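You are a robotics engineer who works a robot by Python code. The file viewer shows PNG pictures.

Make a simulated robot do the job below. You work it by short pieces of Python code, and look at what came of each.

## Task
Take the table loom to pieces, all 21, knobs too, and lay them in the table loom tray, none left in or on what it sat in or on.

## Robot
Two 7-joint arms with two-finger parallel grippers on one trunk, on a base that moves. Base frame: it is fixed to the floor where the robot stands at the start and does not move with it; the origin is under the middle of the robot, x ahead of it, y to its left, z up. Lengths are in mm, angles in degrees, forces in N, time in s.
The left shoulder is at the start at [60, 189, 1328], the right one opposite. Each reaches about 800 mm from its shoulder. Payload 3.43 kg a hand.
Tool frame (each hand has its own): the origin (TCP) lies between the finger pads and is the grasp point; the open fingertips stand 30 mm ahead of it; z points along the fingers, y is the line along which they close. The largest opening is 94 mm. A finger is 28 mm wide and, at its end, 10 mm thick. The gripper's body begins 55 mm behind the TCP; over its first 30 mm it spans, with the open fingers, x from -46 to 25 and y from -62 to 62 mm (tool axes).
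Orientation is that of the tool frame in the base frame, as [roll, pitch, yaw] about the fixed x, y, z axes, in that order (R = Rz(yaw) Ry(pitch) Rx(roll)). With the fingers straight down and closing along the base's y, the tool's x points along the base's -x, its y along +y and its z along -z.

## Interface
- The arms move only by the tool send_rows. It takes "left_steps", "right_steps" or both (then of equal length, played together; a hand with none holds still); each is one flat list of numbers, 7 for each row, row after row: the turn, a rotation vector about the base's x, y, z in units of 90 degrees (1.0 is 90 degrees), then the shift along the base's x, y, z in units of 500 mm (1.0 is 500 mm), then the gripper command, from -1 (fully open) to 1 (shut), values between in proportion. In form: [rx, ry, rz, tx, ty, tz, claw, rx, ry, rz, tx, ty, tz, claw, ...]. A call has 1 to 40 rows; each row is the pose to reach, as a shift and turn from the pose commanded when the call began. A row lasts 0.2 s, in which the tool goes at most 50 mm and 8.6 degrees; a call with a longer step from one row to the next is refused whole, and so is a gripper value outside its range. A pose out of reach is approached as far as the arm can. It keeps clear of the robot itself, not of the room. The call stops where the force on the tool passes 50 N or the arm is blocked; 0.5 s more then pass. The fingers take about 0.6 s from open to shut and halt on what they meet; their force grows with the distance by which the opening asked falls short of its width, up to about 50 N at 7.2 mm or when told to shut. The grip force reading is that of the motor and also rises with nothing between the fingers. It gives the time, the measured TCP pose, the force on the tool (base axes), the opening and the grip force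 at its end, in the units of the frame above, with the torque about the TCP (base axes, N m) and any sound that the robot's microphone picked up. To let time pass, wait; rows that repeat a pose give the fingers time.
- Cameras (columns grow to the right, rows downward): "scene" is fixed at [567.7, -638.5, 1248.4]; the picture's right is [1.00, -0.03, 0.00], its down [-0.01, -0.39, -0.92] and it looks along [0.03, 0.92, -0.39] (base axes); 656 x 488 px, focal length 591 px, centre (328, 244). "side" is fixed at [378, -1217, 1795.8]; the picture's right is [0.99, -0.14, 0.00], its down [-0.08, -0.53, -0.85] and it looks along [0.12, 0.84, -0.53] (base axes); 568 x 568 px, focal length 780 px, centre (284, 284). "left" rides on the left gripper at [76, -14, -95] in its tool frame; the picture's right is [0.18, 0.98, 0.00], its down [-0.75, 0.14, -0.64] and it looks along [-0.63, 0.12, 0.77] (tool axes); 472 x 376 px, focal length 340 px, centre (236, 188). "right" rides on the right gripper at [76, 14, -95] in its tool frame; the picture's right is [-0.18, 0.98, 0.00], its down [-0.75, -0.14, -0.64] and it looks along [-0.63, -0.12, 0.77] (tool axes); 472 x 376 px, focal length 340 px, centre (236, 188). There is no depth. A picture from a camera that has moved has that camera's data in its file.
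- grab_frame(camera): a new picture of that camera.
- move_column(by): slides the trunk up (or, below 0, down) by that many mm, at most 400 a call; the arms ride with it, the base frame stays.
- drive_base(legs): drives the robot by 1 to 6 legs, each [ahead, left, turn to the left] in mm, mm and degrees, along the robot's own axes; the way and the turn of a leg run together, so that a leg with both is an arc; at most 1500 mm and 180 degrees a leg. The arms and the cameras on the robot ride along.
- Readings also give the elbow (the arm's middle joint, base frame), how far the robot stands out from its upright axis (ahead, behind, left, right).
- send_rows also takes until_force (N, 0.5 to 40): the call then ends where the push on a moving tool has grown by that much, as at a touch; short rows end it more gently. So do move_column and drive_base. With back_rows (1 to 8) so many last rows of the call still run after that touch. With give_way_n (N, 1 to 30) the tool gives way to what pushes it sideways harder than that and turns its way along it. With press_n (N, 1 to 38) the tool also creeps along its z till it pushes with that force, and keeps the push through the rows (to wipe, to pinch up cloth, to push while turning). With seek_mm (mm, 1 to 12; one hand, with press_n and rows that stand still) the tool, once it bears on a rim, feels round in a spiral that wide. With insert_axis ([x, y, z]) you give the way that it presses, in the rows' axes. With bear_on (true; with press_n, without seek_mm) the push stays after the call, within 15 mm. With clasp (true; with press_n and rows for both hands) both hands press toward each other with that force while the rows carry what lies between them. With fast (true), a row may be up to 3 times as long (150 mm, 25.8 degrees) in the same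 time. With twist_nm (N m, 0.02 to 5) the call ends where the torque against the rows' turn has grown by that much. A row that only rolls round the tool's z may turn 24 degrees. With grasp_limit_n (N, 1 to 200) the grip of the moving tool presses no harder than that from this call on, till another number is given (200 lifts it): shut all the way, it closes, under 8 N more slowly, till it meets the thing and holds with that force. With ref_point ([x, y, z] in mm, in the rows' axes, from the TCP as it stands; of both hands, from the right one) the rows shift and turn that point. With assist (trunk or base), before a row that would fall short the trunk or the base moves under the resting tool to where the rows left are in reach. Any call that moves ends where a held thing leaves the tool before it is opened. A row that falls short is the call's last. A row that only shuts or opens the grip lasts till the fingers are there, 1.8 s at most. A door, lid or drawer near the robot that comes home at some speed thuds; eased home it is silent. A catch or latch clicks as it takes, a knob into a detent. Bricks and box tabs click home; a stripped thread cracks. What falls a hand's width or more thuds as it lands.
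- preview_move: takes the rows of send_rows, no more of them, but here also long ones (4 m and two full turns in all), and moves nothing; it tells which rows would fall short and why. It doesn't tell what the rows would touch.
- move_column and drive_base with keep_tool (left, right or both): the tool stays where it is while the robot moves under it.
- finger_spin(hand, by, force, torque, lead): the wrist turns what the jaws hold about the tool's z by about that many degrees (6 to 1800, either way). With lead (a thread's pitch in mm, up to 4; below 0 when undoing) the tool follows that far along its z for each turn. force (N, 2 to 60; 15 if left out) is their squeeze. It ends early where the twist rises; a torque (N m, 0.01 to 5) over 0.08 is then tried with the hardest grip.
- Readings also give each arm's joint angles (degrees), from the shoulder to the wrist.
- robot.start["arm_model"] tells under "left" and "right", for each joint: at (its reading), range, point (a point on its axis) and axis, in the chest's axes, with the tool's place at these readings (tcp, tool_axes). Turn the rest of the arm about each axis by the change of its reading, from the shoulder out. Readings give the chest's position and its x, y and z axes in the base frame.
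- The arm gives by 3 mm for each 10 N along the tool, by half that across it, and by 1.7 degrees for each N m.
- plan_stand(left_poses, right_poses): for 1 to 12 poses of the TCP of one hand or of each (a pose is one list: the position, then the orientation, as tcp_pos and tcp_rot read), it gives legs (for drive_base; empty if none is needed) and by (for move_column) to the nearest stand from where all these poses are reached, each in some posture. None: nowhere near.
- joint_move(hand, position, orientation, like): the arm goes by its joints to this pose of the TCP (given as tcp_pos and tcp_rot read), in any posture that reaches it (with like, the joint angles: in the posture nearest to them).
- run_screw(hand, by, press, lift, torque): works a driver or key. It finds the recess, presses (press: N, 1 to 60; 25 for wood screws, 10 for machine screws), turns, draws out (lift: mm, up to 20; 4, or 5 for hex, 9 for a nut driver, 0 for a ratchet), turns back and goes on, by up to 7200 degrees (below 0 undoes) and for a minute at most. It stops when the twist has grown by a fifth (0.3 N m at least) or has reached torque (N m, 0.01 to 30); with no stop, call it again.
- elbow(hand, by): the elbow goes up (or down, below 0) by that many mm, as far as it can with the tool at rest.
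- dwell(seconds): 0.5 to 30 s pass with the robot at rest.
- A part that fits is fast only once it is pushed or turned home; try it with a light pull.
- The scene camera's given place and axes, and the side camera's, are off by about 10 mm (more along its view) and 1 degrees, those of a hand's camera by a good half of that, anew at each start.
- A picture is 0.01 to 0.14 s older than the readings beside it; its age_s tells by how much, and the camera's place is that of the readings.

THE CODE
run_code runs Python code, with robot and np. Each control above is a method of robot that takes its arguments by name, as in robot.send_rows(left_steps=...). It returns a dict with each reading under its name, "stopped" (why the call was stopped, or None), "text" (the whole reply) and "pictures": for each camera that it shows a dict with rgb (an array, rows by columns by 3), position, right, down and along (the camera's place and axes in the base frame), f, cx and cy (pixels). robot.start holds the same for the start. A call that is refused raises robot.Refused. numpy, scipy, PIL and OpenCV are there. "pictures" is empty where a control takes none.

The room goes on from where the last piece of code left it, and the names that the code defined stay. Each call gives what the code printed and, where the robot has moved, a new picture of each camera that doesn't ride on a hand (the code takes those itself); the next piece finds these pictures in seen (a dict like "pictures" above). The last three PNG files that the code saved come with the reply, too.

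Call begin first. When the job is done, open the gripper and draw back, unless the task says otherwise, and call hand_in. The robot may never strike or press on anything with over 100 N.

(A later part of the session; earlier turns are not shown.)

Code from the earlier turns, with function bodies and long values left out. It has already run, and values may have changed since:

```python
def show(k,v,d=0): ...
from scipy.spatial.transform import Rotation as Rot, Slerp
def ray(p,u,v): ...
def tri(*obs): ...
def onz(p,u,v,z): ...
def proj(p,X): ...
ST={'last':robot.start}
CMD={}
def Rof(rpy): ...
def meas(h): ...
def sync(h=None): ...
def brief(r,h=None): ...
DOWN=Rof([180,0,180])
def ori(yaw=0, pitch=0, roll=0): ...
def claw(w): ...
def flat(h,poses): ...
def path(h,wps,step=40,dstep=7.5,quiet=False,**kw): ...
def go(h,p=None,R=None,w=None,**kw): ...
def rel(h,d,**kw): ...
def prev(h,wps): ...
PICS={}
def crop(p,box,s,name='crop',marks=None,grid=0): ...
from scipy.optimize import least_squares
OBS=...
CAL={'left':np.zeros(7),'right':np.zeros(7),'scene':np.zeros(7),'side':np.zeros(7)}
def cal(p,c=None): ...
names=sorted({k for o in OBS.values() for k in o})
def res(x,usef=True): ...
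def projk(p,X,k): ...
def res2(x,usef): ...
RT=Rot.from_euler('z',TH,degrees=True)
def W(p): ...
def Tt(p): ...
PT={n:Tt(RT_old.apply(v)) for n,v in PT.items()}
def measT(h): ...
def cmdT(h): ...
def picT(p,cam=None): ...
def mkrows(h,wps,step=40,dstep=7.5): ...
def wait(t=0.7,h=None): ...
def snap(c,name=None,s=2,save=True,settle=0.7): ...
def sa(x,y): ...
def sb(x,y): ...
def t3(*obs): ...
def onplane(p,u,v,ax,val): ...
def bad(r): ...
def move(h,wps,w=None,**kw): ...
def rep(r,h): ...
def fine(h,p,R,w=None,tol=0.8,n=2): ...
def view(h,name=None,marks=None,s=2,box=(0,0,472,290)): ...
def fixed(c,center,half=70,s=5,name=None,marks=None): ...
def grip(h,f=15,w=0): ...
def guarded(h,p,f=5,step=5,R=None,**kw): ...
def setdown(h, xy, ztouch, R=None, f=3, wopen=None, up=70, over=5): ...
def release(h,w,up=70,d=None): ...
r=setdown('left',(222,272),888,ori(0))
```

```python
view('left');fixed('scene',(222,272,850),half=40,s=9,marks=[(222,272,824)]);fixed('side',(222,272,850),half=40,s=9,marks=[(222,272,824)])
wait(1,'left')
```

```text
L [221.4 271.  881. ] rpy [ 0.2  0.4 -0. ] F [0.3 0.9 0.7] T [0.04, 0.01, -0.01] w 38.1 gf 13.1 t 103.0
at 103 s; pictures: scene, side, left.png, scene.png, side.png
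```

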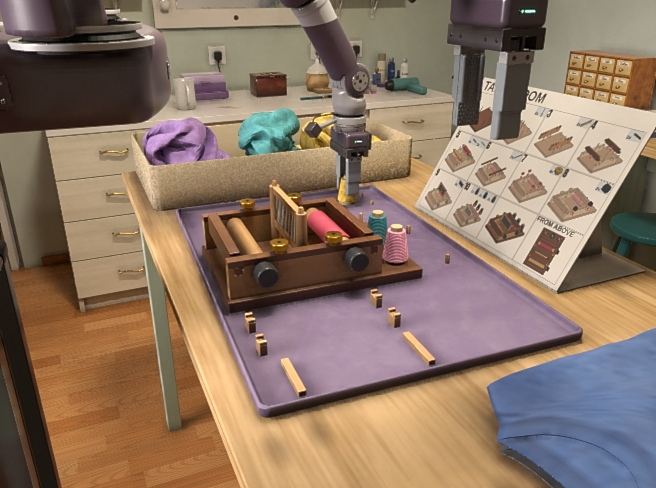

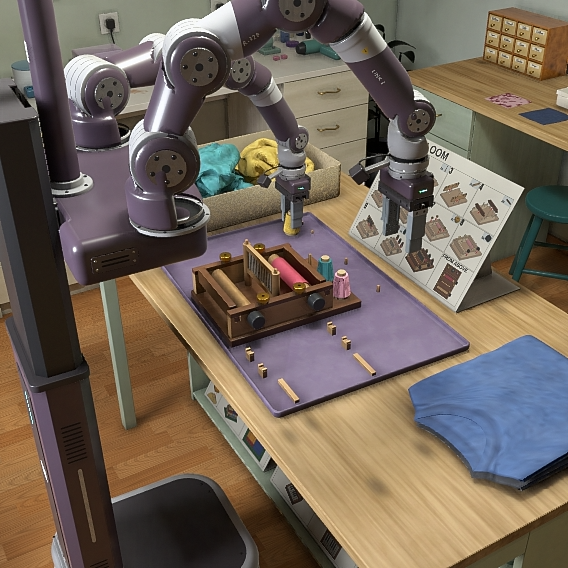

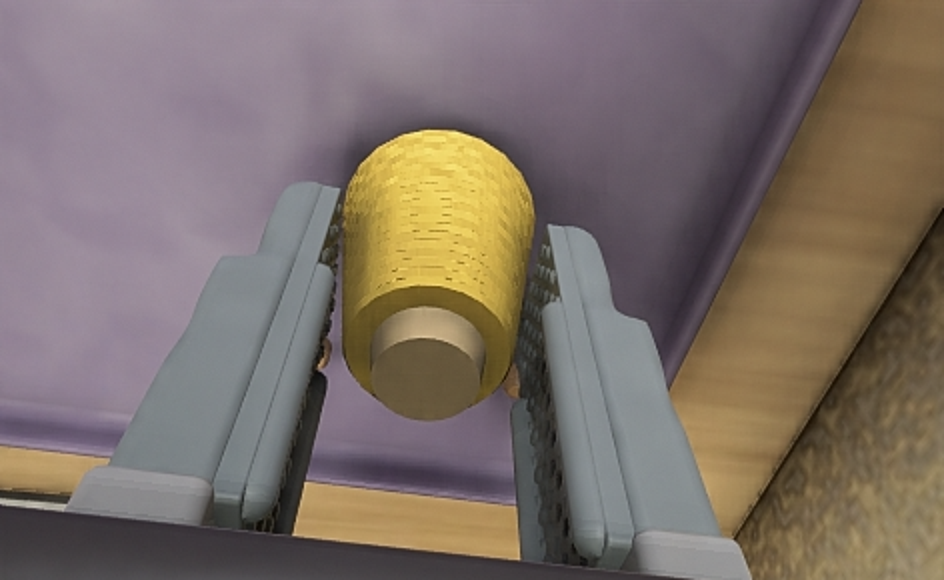

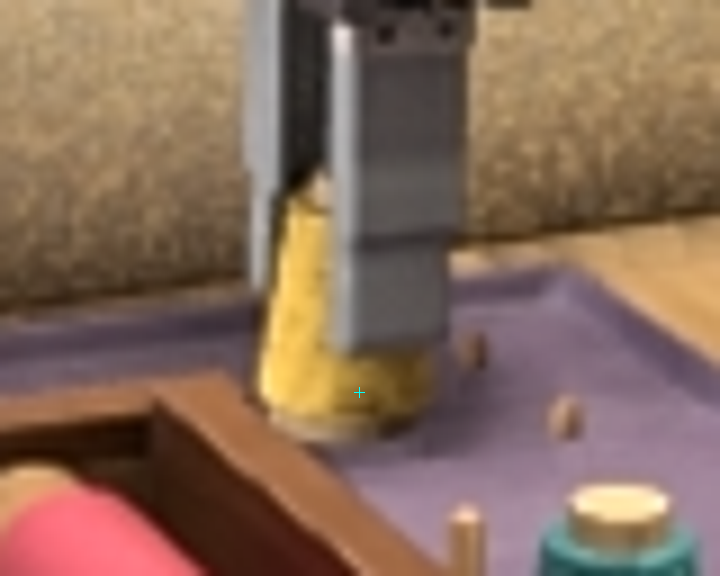

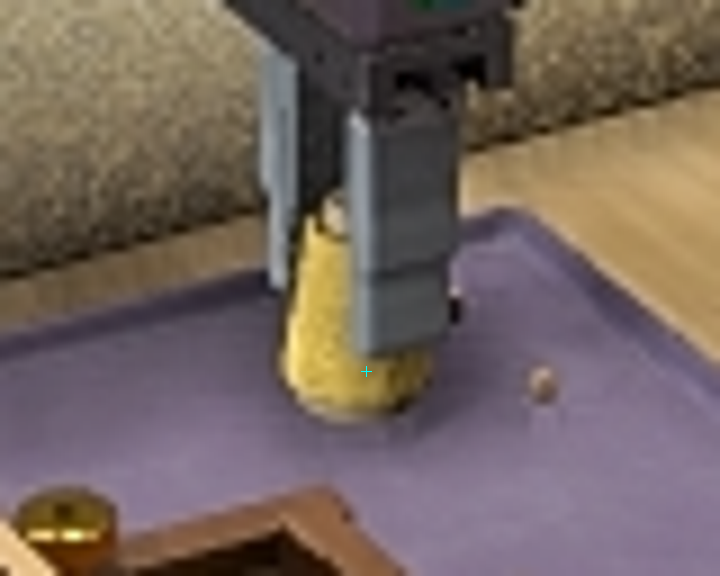

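```python
r=guarded('left',(221.4,271,870),4,step=1.5)
wait(1,'left')
```

```text
L [220.3 269.9 880.5] rpy [ 0.1  0.5 -0. ] F [-1.2 -1.3  1.1] T [-0.03, 0.01, -0.02] w 38.1 gf 13.1 t 104.1 STOP:stopped in row 3 (left hand): the force on the tool changed by as much as was asked 
L [221.6 271.  880.6] rpy [ 0.2  0.5 -0. ] F [-1.3  1.   0.3] T [-0.02, -0.0, -0.01] w 38.1 gf 13.4 t 105.1
at 105 s; pictures: scene, side
```

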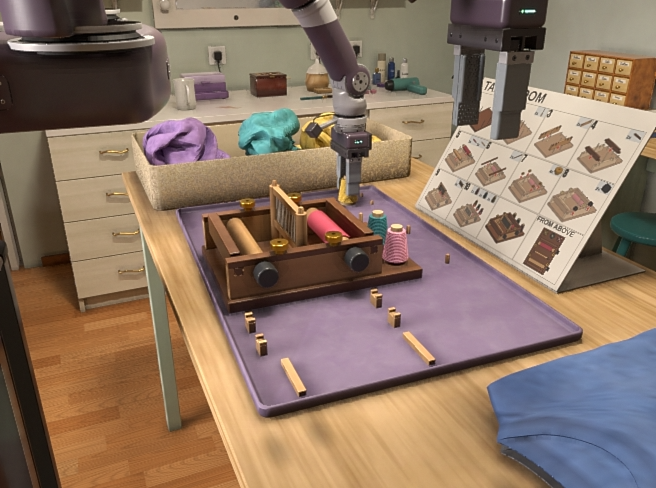

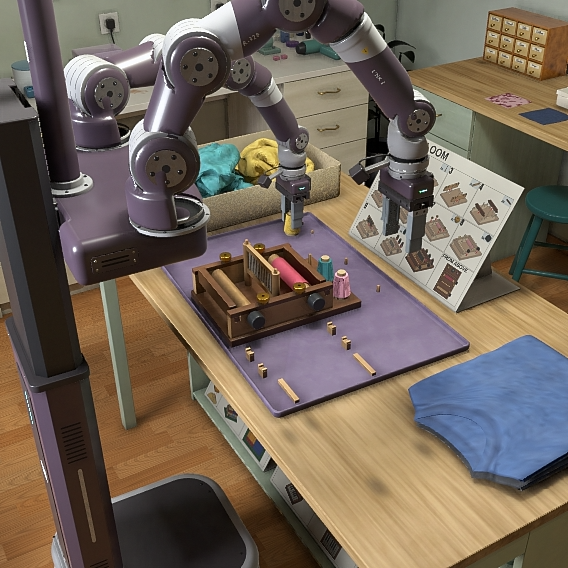

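```python
release('left',50,up=80)
view('left','a')
move('left',[((200,150,975),ori(0),52),((160.5,0,965),ori(0),52)])
fine('left',(160.5,0,960),ori(0))
view('left','b',marks=[PT['T']])
```

```text
L [221.8 271.3 880.5] rpy [ 0.2  0.5 -0. ] F [-0.5 -0.9  0. ] T [-0.03, 0.0, -0.01] w 50.1 gf 0.1 t 106.2  
L [221.9 270.7 963.7] rpy [ 0.2  0.4 -0. ] F [ 0.2  0.7 -0.5] T [0.01, 0.03, -0.01] w 50.1 gf 0.0 t 109.0  
L [161.8   0.2 959.7] rpy [ 0.1  0.4 -0. ] F [-0.1  0.   0.5] T [-0.0, -0.03, 0.02] w 52.1 gf 0.0 t 114.8
at 115 s; pictures: scene, side, a.png, b.png
```

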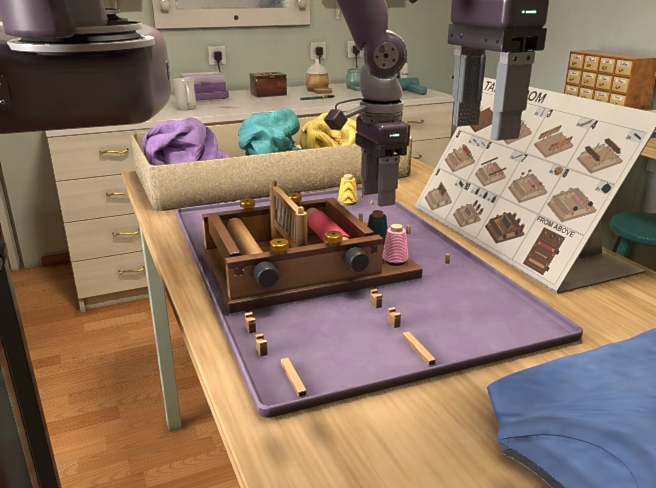

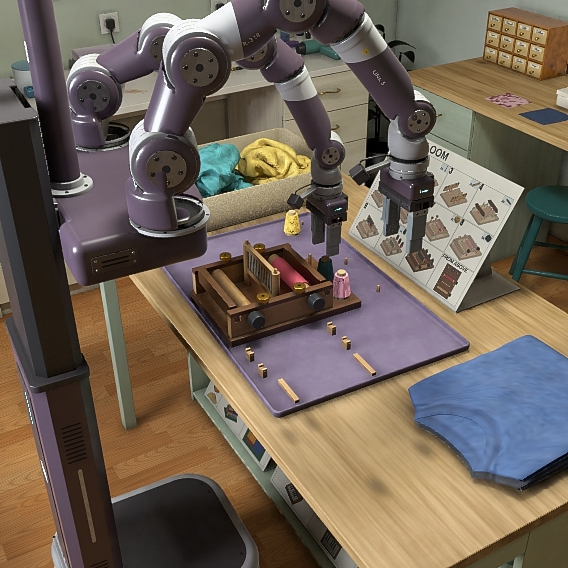

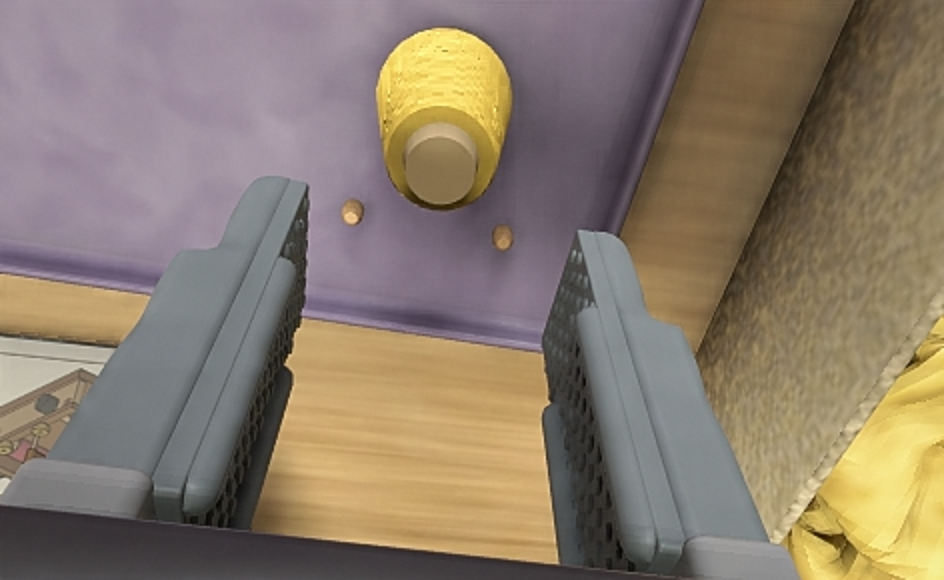

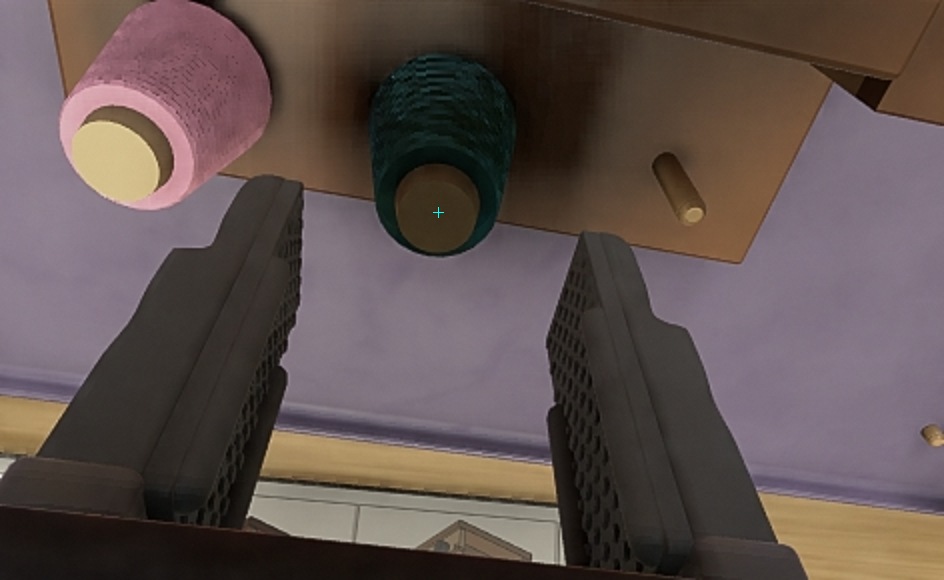

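```python
def setdown(h,xy,ztouch,R=None,f=3.5,over=10):
    move(h,[((xy[0],xy[1],ztouch+14),R)],step=25)
    fine(h,(xy[0],xy[1],ztouch+10),R if R is not None else measT(h)[1],tol=1.2,n=1)
    r=guarded(h,(xy[0],xy[1],ztouch-over),f,step=2)
    if not r['stopped']: raise RuntimeError('no touch')
    return r
def cone(src,dst):
    r=guarded('left',(src[0],src[1]+0.8,901),4);assert not bad(r)
    w=grip('left',15);assert 34<w<42
    r=guarded('left',(src[0],src[1],962),8);assert not bad(r)
    move('left',[((170,120,965),ori(0)),((dst[0],dst[1],960),ori(0))],step=30)
    setdown('left',dst,882,ori(0))
    release('left',48,up=80)
cone((160.5,0),(226,204))
view('left','a')
move('left',[((200,100,975),ori(0),52),((160.5,-70,965),ori(0),52)])
fine('left',(160.5,-70,960),ori(0))
view('left','b',marks=[PT['P']])
```

```text
L [159.4   1.2 899.6] rpy [ 0.1  0.4 -0. ] F [ 0.4 -0.4 -0.7] T [0.01, 0.02, -0.01] w 52.1 gf 0.1 t 118.1  
L [158.9   0.9 900.6] rpy [ 0.1  0.3 -0. ] F [ 0.7  1.1 -0.2] T [0.03, -0.04, -0.03] w 38.0 gf 14.1 t 120.0  
L [160.5  -1.7 960.7] rpy [ 0.1  0.3 -0. ] F [-1.   0.8  0.4] T [-0.01, -0.02, -0.02] w 38.0 gf 13.9 t 123.0  
L [226.5 203.1 893.3] rpy [ 0.1 -0.2 -0. ] F [ 0.2  0.2 -0.2] T [-0.02, 0.05, -0.01] w 38.0 gf 14.4 t 128.3  
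L [227.  203.4 879.2] rpy [ 0.1  0.  -0. ] F [0. 1. 0.] T [0.05, -0.02, 0.03] w 38.0 gf 13.9 t 130.6 STOP:stopped in row 9 (left hand): the force on the tool changed by as much as was asked 
L [227.2 201.6 878.8] rpy [ 0.2  0.2 -0.1] F [ 0.   0.  -0.1] T [0.06, -0.0, 0.02] w 48.1 gf 0.2 t 131.7  
L [227.7 202.6 959.7] rpy [ 0.2  0.1 -0.1] F [-0.3 -0.9 -0.7] T [-0.0, 0.02, -0.02] w 48.1 gf 0.1 t 134.6  
L [161.2 -69.  960.3] rpy [0.2 0.4 0.2] F [ 0.9 -0.   0.4] T [0.02, 0.0, 0.0] w 52.2 gf 0.1 t 140.2
at 141 s; pictures: scene, side, a.png, b.png
```

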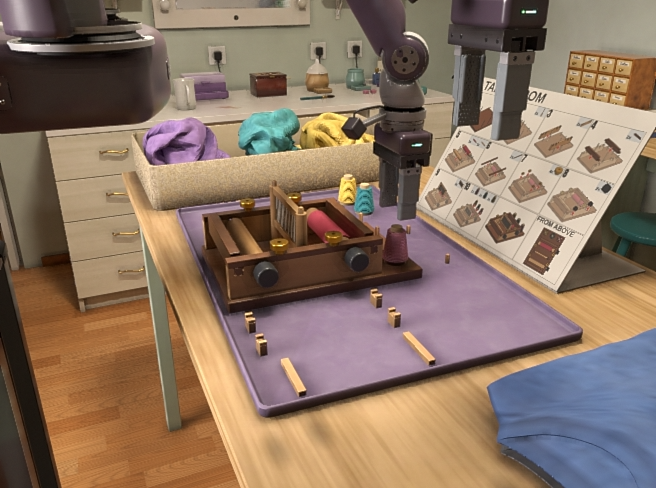

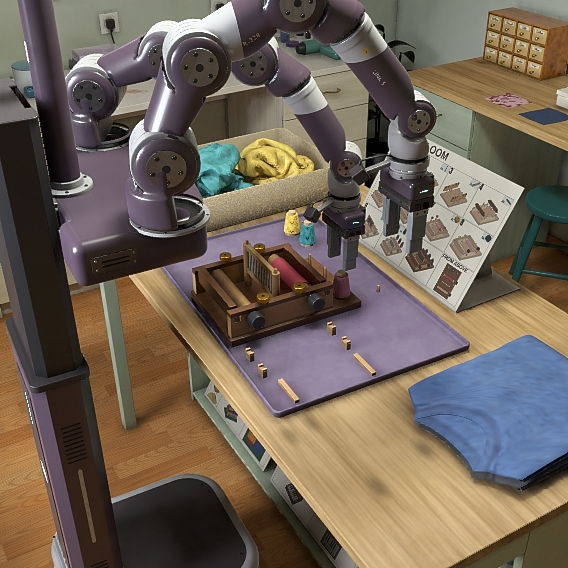

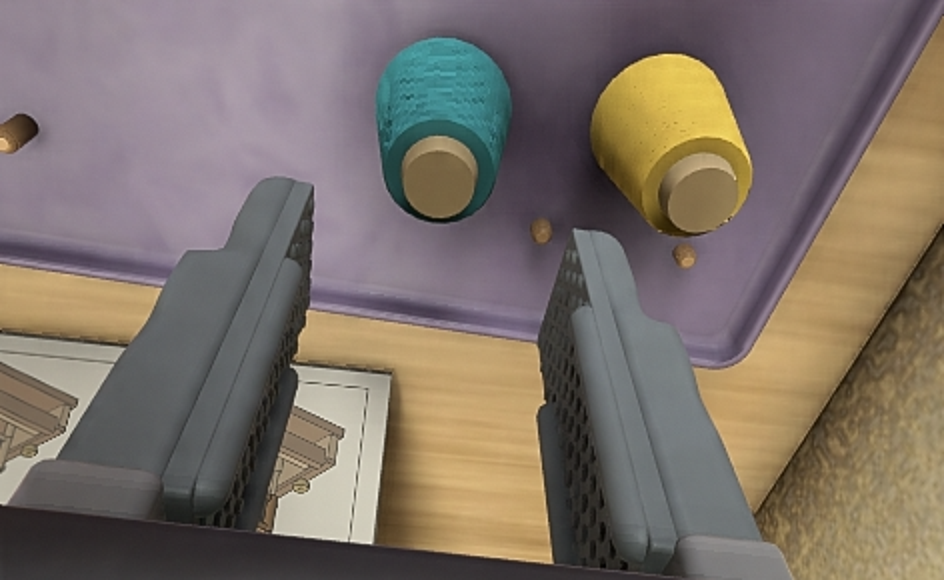

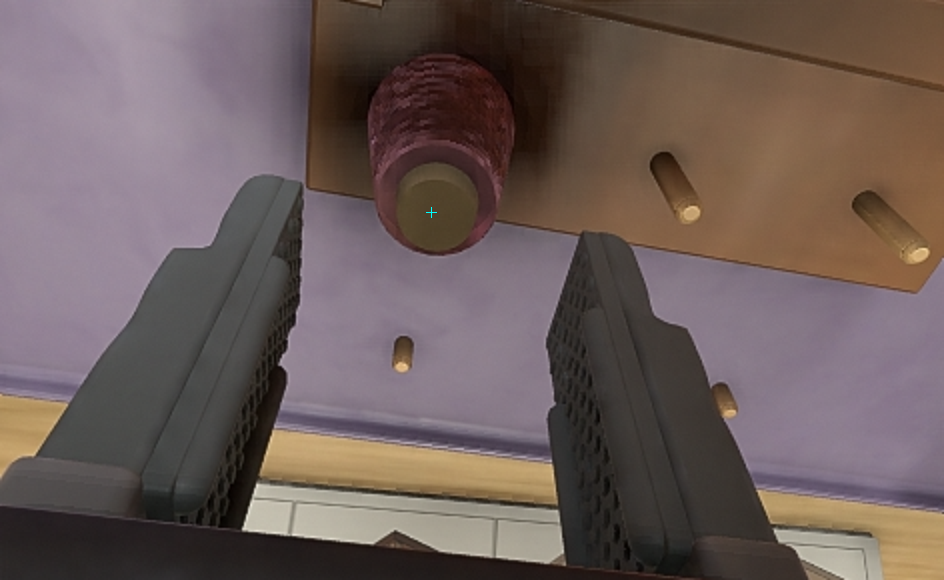

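```python
cone((160.5,-69.5),(228,140))
view('left','a')
move('left',[((100,220,1060),ori(0),52),((-20,280,1100),ori(0),52)])
move('right',[((190,-250,1000),ori(0),0),((190,-250,865),ori(0))])
fine('right',(190,-250,865),ori(0))
r=guarded('right',(190,-250,842),6,step=1.5)
wait(0.5,'right')
sync('right');rel('right',(0,0,120))
```

```text
L [159.5 -70.1 901.3] rpy [0.2 0.4 0.2] F [ 0.3 -0.1  0.8] T [0.01, 0.01, 0.01] w 52.2 gf 0.1 t 143.6  
L [159.9 -68.6 901.1] rpy [0.3 0.3 0.1] F [-0.4 -0.1  0.4] T [0.0, 0.01, 0.04] w 38.0 gf 11.7 t 145.5  
L [160.9 -69.5 962.2] rpy [0.3 0.3 0.1] F [-0.3  0.3  0.5] T [-0.01, -0.02, -0.01] w 38.0 gf 11.2 t 148.5  
L [228.6 139.8 890.3] rpy [0.4 0.2 0.3] F [-0.8  0.5 -0.4] T [-0.0, 0.02, -0.01] w 38.0 gf 11.7 t 153.8  
L [229.8 139.  881. ] rpy [0.4 0.2 0.3] F [-0.2 -0.2 -0.4] T [-0.01, 0.01, -0.01] w 38.0 gf 11.8 t 155.9 STOP:stopped in row 8 (left hand): the force on the tool changed by as much as was asked 
L [230.  138.9 881. ] rpy [0.4 0.3 0.3] F [ 0.1  0.7 -0.8] T [-0.03, -0.01, 0.01] w 48.2 gf 0.0 t 156.7  
L [229.8 139.1 960.6] rpy [0.4 0.3 0.3] F [-0.5 -0.7  0.1] T [0.01, -0.01, 0.01] w 48.2 gf 0.0 t 159.7  
R [ 189.2 -250.1  864.9] rpy [ 0.1 -0.1  0.2] F [ 0.9  0.3 -0.5] T [0.04, -0.0, 0.01] w 0.3 gf 38.4 t 166.4  
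R [ 190.3 -249.4  854.7] rpy [ 0.1 -0.1  0.2] F [ 0.3  0.6 -1. ] T [-0.03, -0.02, 0.02] w 0.3 gf 38.7 t 169.2 STOP:stopped in row 11 (right hand): the force on the tool changed by as much as was asked 
R [ 187.7 -248.   855.6] rpy [ 0.1 -0.1  0.2] F [0.4 0.2 0.9] T [0.04, -0.03, 0.03] w 0.3 gf 38.5 t 169.7  
R [ 187.6 -249.9  978.8] rpy [ 0.1 -0.4 -0. ] F [ 0.1  0.4 -0.3] T [-0.0, 0.02, -0.01] w 0.3 gf 38.6 t 170.7
at 171 s; pictures: scene, side, a.png
```

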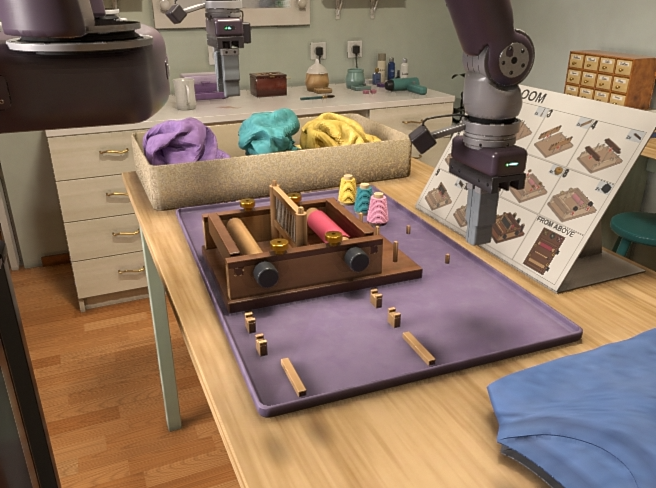

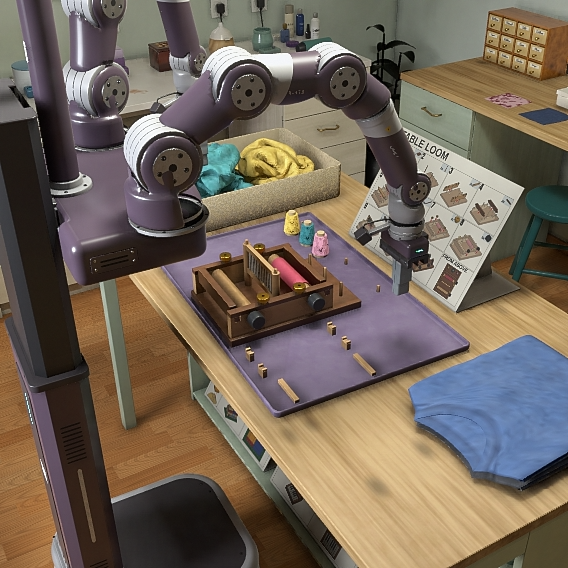

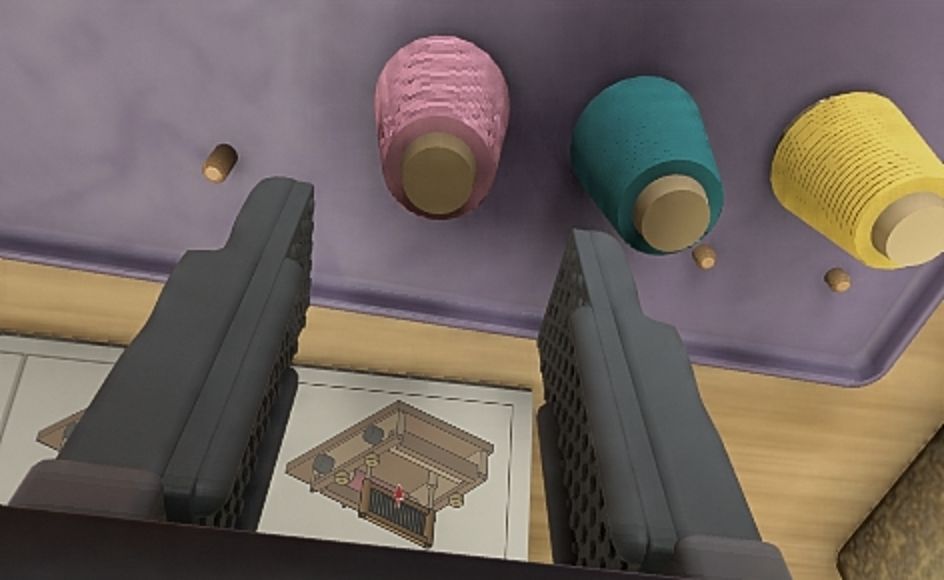

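```python
def uncal(p):
    c=CAL[p['cam']];M2=np.stack([p['right'],p['down'],p['along']],1);M=M2@Rot.from_rotvec(np.radians(c[3:6])).as_matrix().T
    q=dict(p);q['position']=p['position']-M@c[:3];q['right'],q['down'],q['along']=M.T;q['f']=p['f']/(1+c[6]/100);q['cal']=False;return q
RAW={v:uncal(PICS[v]) for v in list(OBS)+['R5']}
def toolcam(h):
    sg=1 if h=='left' else -1
    al=np.array([-0.6312,0.1185*sg,0.7665]);rt=np.array([0.1845*sg,0.9828,0]);dn=np.cross(al,rt)
    return dict(position=np.array([76,-14*sg,-95.]),right=rt,down=dn,along=al,f=340.5,cx=236,cy=188,cam=h)
for h in('left','right'):
    p=uncal(snap(h,save=False));tp,tR=p['tool'];print(h,tR.inv().apply(p['position']-tp).round(2).tolist())
FING={'left':[((14,-47,30),(277,245)),((-14,-47,30),(293,437)),((14,47,30),(1027,374)),((-14,47,30),(957,531))],
'right':[((14,-47.1,30),(310,397)),((-14,-47.1,30),(387,548)),((14,47.1,30),(1028,270)),((-14,47.1,30),(1028,458))]}
vs=list(OBS)
def res3(x):
    X=x[14:14+3*len(names)].reshape(-1,3);dv=x[14+3*len(names):-1].reshape(-1,3);hw=x[-1];out=[]
    for j,(v,o) in enumerate(OBS.items()):
        p=cal(RAW[v],x[:7] if v[0]=='L' else x[7:14]);p['position']=p['position']+dv[j]
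        for n,uv in o.items(): out+=list((proj(p,X[names.index(n)])-np.array(uv)/3)/0.5)
    for h,c in (('left',x[:7]),('right',x[7:14])):
        p=cal(toolcam(h),c)
        for P_,uv in FING[h]: out+=list((proj(p,(np.sign(P_[0])*hw,P_[1],P_[2]))-np.array(uv)/3)/1.0)
        out+=list(c[:3]/5)+list(c[3:6]/.6)+[c[6]/.5]
    out+=list(dv.ravel()/0.8)+[(hw-14)/1]
    return np.array(out)
s3=least_squares(res3,np.r_[CAL['left'],CAL['right'],np.array([PT[n] for n in names]).ravel(),np.zeros(3*len(vs)),14],loss='soft_l1')
print(np.round(s3.x[:7],2).tolist(),np.round(s3.x[7:14],2).tolist(),s3.x[-1])
n0=sum(2*len(o) for o in OBS.values());print('rms',np.sqrt(np.mean(s3.fun[:n0]**2))*.5,s3.fun[n0:n0+8],s3.fun[n0+15:n0+23])
for i,n in enumerate(names): print(n,s3.x[14+3*i:17+3*i],s3.x[14+3*i:17+3*i]-PT[n])
```

```text
left [76.89, -13.71, -92.7]
right [75.4, 16.25, -92.27]
[6.12, -0.19, 9.71, -0.13, 0.44, -0.05, 0.13] [4.08, -1.22, 6.0, 0.4, 0.17, 0.19, 0.27] 13.553475089086346
rms 0.3592775732931477 [ 0.2 -0.7 -0.1 -1.2 -0.4  0.  -0.9  1.2] [-0.2  0.   0.   1.5  0.5  0.3 -0.2 -1.6]
FL [ 42.1  95.  916.1] [ 0.6  0.  -1.6]
FLo [119.7 102.6 900.2] [-0.3 -0.3 -0.3]
FR [ 42.6 -95.1 915.4] [ 0.4 -0.1 -0.7]
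FRo [ 120.3 -102.2  899.5] [ 0.2  0.  -0.3]
NL [-41.6  94.8 915.8] [ 0.3 -0.3 -1.5]
NLo [-118.8  102.5  899.4] [ 0.  -0.9 -2.2]
NR [-41.5 -95.2 915.5] [ 0.3 -0.2 -0.2]
NRo [-119.  -102.8  898.7] [ 1.7 -1.  -1.1]
P [160.6 -69.6 900.9] [ 0.2 -0.1 -0.5]
T [161.3   0.2 900.6] [-0.2  0.  -0.6]
Y [160.3  69.9 901.2] [ 0.1  0.3 -0.7]
bFL [188.7 109.1 839.7] [-0.5  0.  -0.2]
bFR [ 189.  -109.   840.1] [-0.2 -0.   0.1]
p1 [261.3 -69.5 834.2] [ 1.   0.6 -1.1]
p2 [259.6  70.1 834.2] [-1.4  0.6  0.7]
p3 [264.  299.2 826.6] [-0.2  1.7 -1.9]
pL [  0.5  70.  951. ] [ 0.4 -0.1 -1.7]
pR [  0.5 -70.2 953.2] [ 0.4 -0.1 -0.5]
at 172 s; pictures: scene, side
```

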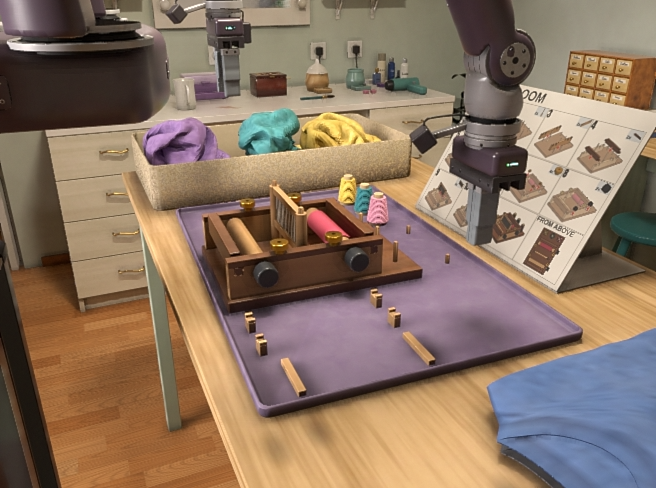

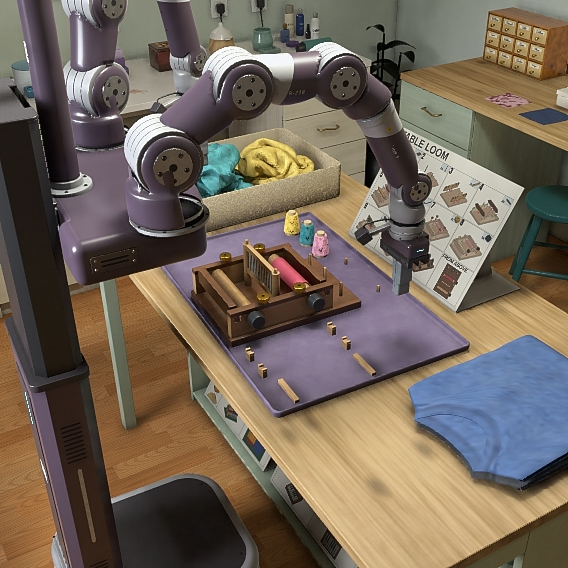

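```python
CAL['left']=s3.x[:7].copy();CAL['right']=s3.x[7:14].copy()
for i,n in enumerate(names): PT[n]=s3.x[14+3*i:17+3*i].copy()
for v in RAW: PICS[v]=cal(RAW[v])
move('right',[((100,-200,1020),ori(0),40)])
base=cmdT('right')[0]
for i in range(7):
    go('right',base+[0,0,8],quiet=True);go('right',base,quiet=True)
    a=measT('right')[0]-base
    p=uncal(snap('right',save=False,settle=0.5));tp,tR=p['tool']
    Mx=np.stack([p['right'],p['down'],p['along']],1);tc=toolcam('right');Rt=Mx@np.stack([tc['right'],tc['down'],tc['along']],1).T
    print(a,tp-base,'camTCP',p['position']-Rt@tc['position']-base,'px',proj(cal(p),PT['bFR']))
```

```text
[ 2.1  0.8 -3.6] [ 1.7  0.9 -3.3] camTCP [ 1.9  1.7 -5. ] px [350.  121.1]
[ 2.2  2.3 -2.9] [ 1.8  2.2 -2.7] camTCP [ 2.1  1.8 -5.4] px [349.9 121.2]
[ 2.5  0.7 -3.5] [ 2.1  0.7 -3.3] camTCP [ 2.4  2.9 -5.4] px [348.7 121.2]
[ 2.3  2.4 -4.7] [ 2.5  2.4 -4.5] camTCP [ 2.5  2.9 -5.3] px [348.6 121. ]
[ 1.8  1.2 -3.4] [ 1.5  1.2 -3.3] camTCP [ 2.   3.4 -5.2] px [348.  121.6]
[ 2.7  2.5 -3.5] [ 2.4  2.5 -3.4] camTCP [ 2.1  2.2 -4.4] px [349.6 120.3]
[ 1.9  2.1 -3.8] [ 1.9  1.9 -3.7] camTCP [ 2.1  2.1 -4.6] px [349.8 120.4]
at 186 s; pictures: scene, side
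```

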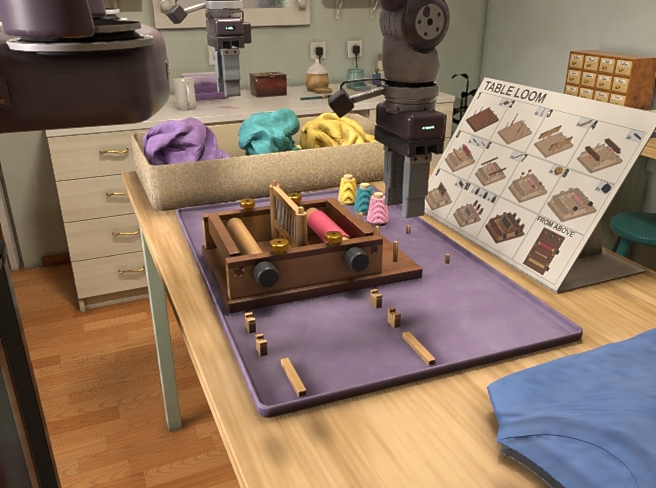

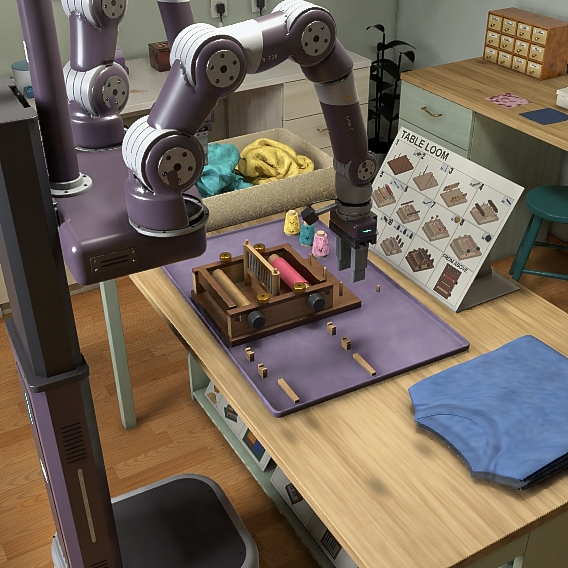

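```python
def blend(h,g):
    p,R=CMD[h];q,Rq=meas(h);CMD[h]=(p+g*(q-p),Rot.from_rotvec((Rq*R.inv()).as_rotvec()*g)*R)
def fine(h,p,R,w=None,tol=0.8,n=2):
    p=np.array(p,float)
    for i in range(n):
        wait(0.5);blend(h,1/(i+1))
        r=go(h,p,R,w,quiet=True)
        if bad(r): rep(r,h);raise RuntimeError('fine failed')
    wait(0.5);blend(h,1/(n+1));rep(ST['last'],h)
def guarded(h,p,f=5,step=5,R=None,**kw):
    return go(h,p,R,step=step,until_force=f,**kw)
move('right',[((20,-340,1130),ori(0),60)])
r=robot.drive_base(legs=[[50,0,0]]);ST['last']=r;wait(1);sync();print(Tt(ST['last']['chest position']))
move('left',[((150,100,1040),ori(0),94),((200,0,990),ori(0,-5),94)])
p=view('left','P1',marks=[PT['p1'],PT['p2']],s=3)
move('left',[((255,60,960),ori(-90,0),94)])
p=view('left','P2',marks=[PT['p1'],PT['p2']],s=3)
move('left',[((230,0,990),ori(0,0),94),((255,-40,960),ori(90,0),94)])
p=view('left','P3',marks=[PT['p1'],PT['p2']],s=3)
```

```text
[-271.5  -22.9 1316.4]
at 202 s; pictures: scene, side, P1.png, P2.png, P3.png
```

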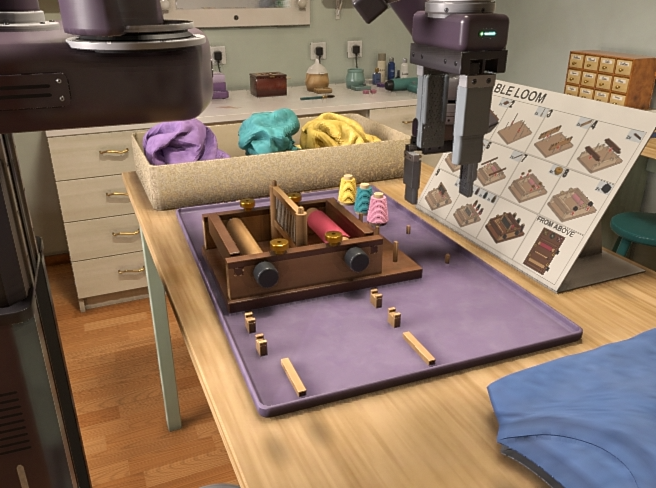

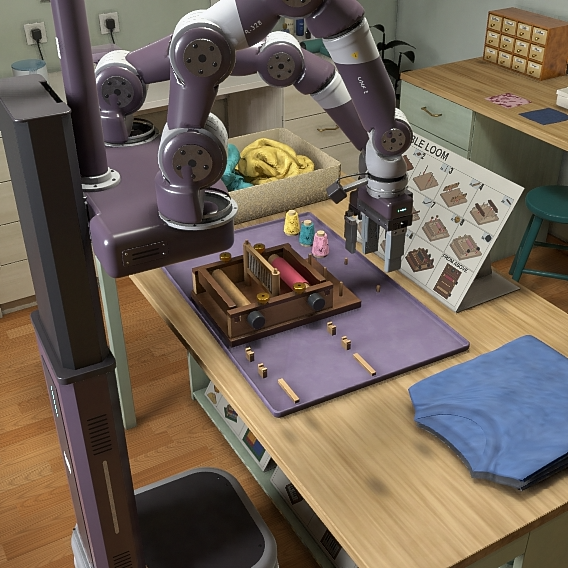

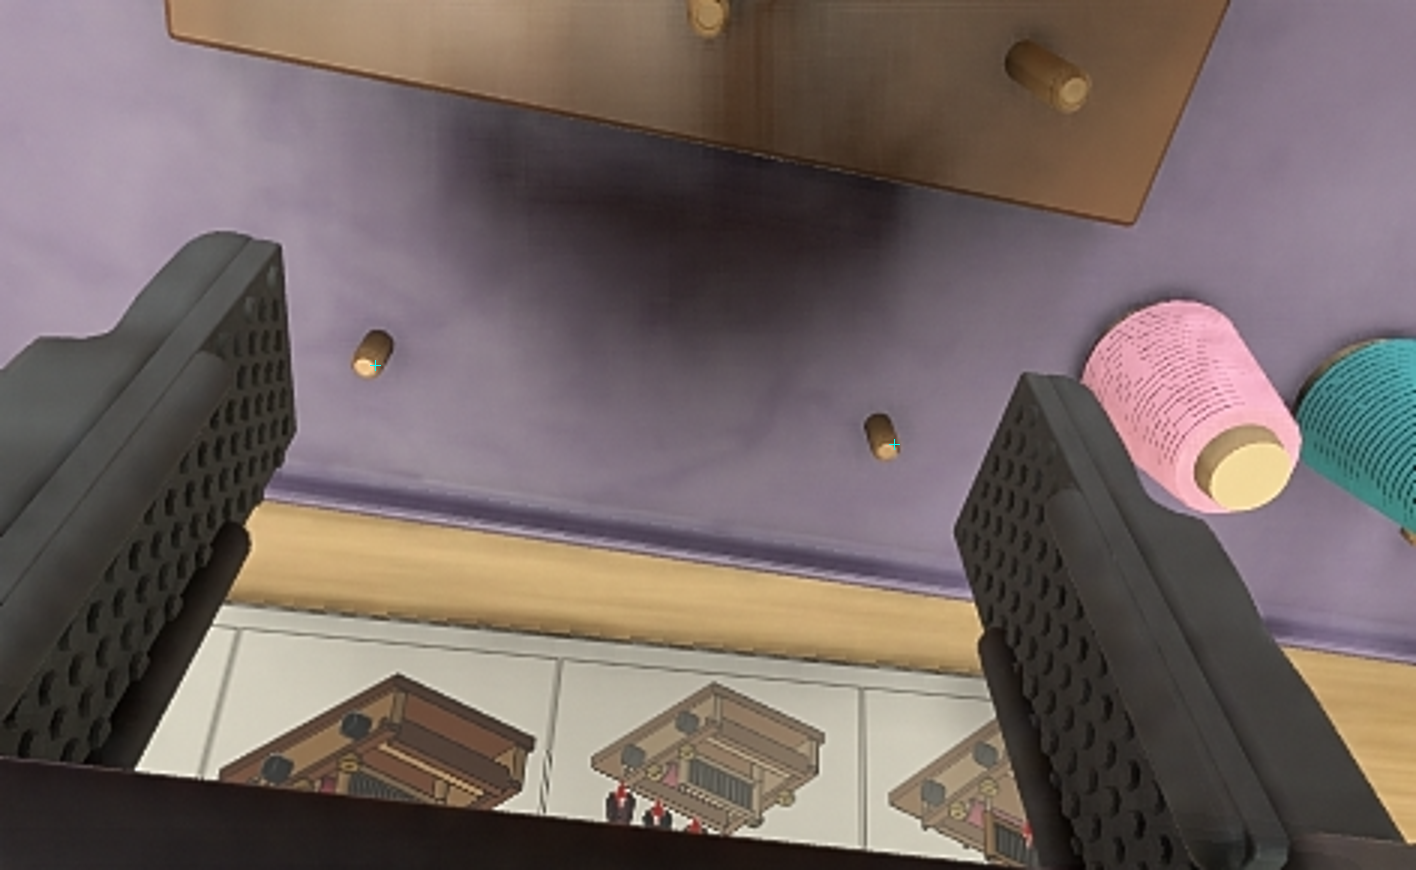

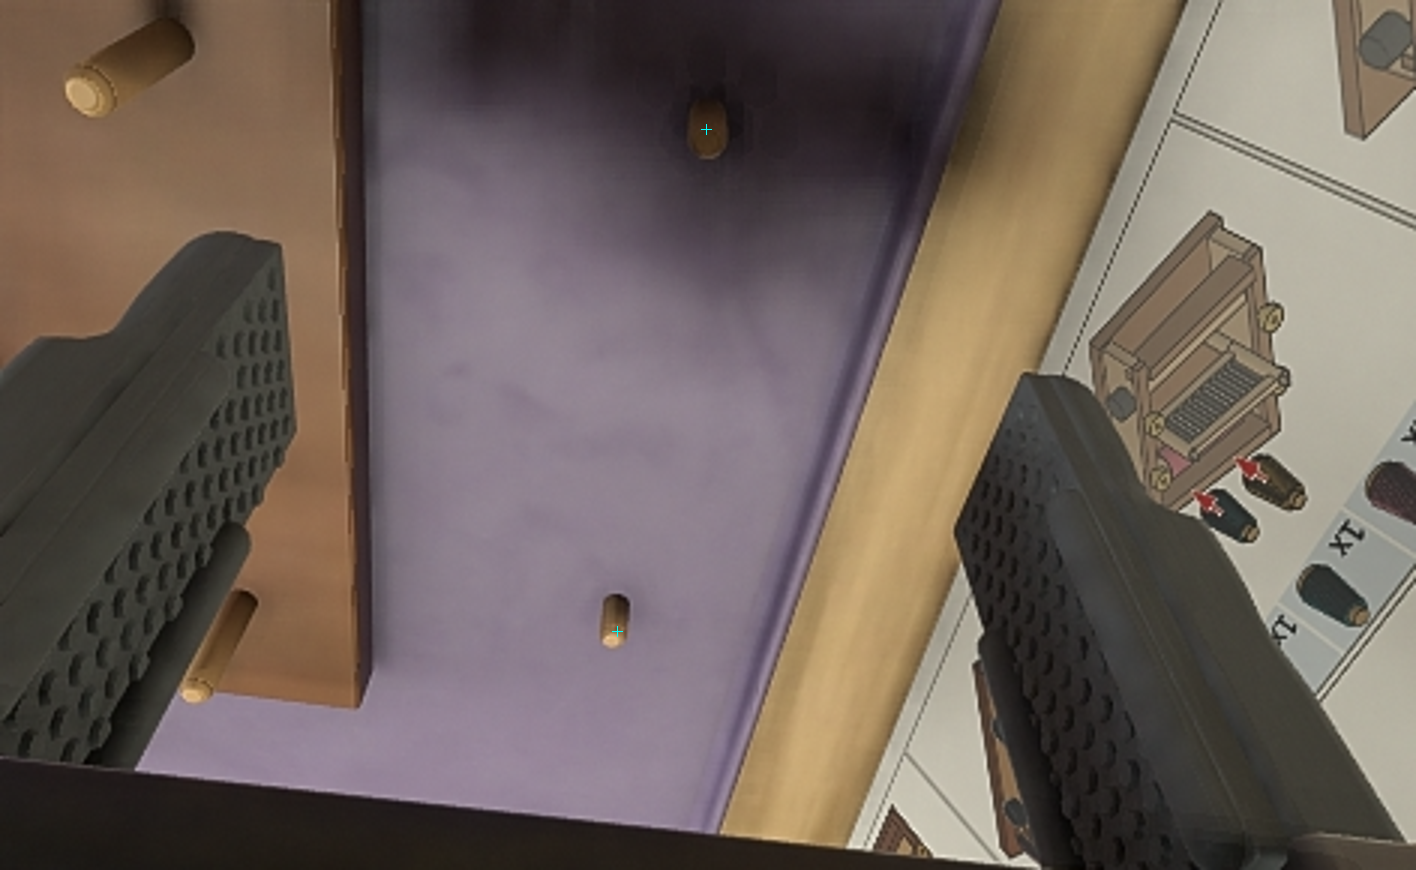

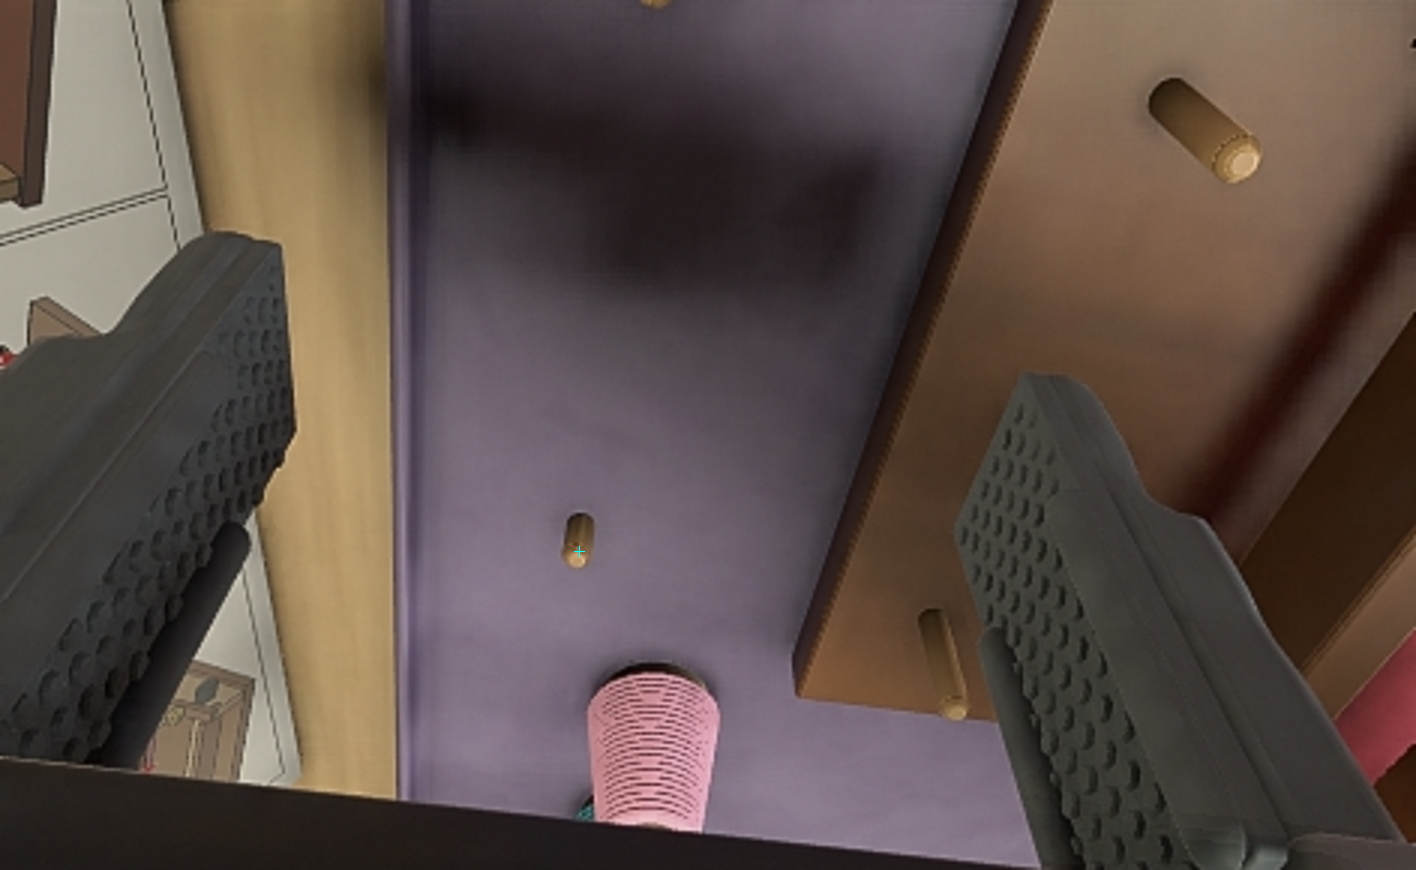

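```python
print('p1',t3(('P1',366,366),('P2',613,639)),'p2',t3(('P1',886,450),('P2',707,142),('P3',576,558)))
print('bFR',t3(('P1',174,37),('P2',356,707)),'bFL',t3(('P1',1131,222),('P3',801,697)))
print('cone pegs T',t3(('P1',707,16),('P3',1243,164)),'Y',t3(('P1',1072,92),('P2',82,97),('P3',953,709)))
for v,uv in (('P1',(174,37)),('P2',(356,707)),('P1',(1131,222)),('P3',(801,697))): print(v,onz(PICS[v],uv[0]/3,uv[1]/3,840))
move('left',[((200,0,1020),ori(30,0),60),((100,0,1040),ori(-60,0),60),((0,30,1030),ori(-90,0),60)])
p=view('left','P4',marks=[PT['pR'],PT['pL'],PT['NR'],PT['FR']],s=3)
```

```text
p1 (array([260.6, -71.2, 836. ]), array([0.4, 0.4])) p2 (array([260.1,  68.4, 837.8]), array([1.1, 0.5, 0.8]))
bFR (array([ 189.8, -109.3,  840.4]), array([0.6, 0.6])) bFL (array([189.2, 105. , 843.9]), array([0.8, 0.8]))
cone pegs T (array([154.9, -31.7, 852.8]), array([31.9, 31.9])) Y (array([161.4,  68.3, 876. ]), array([0.8, 0.6, 0.9]))
P1 [ 190.4 -109.8  840. ]
P2 [ 189.3 -109.2  840. ]
P1 [189.5 106.2 840. ]
P3 [188.3 110.  840. ]
at 209 s; pictures: scene, side, P4.png
```

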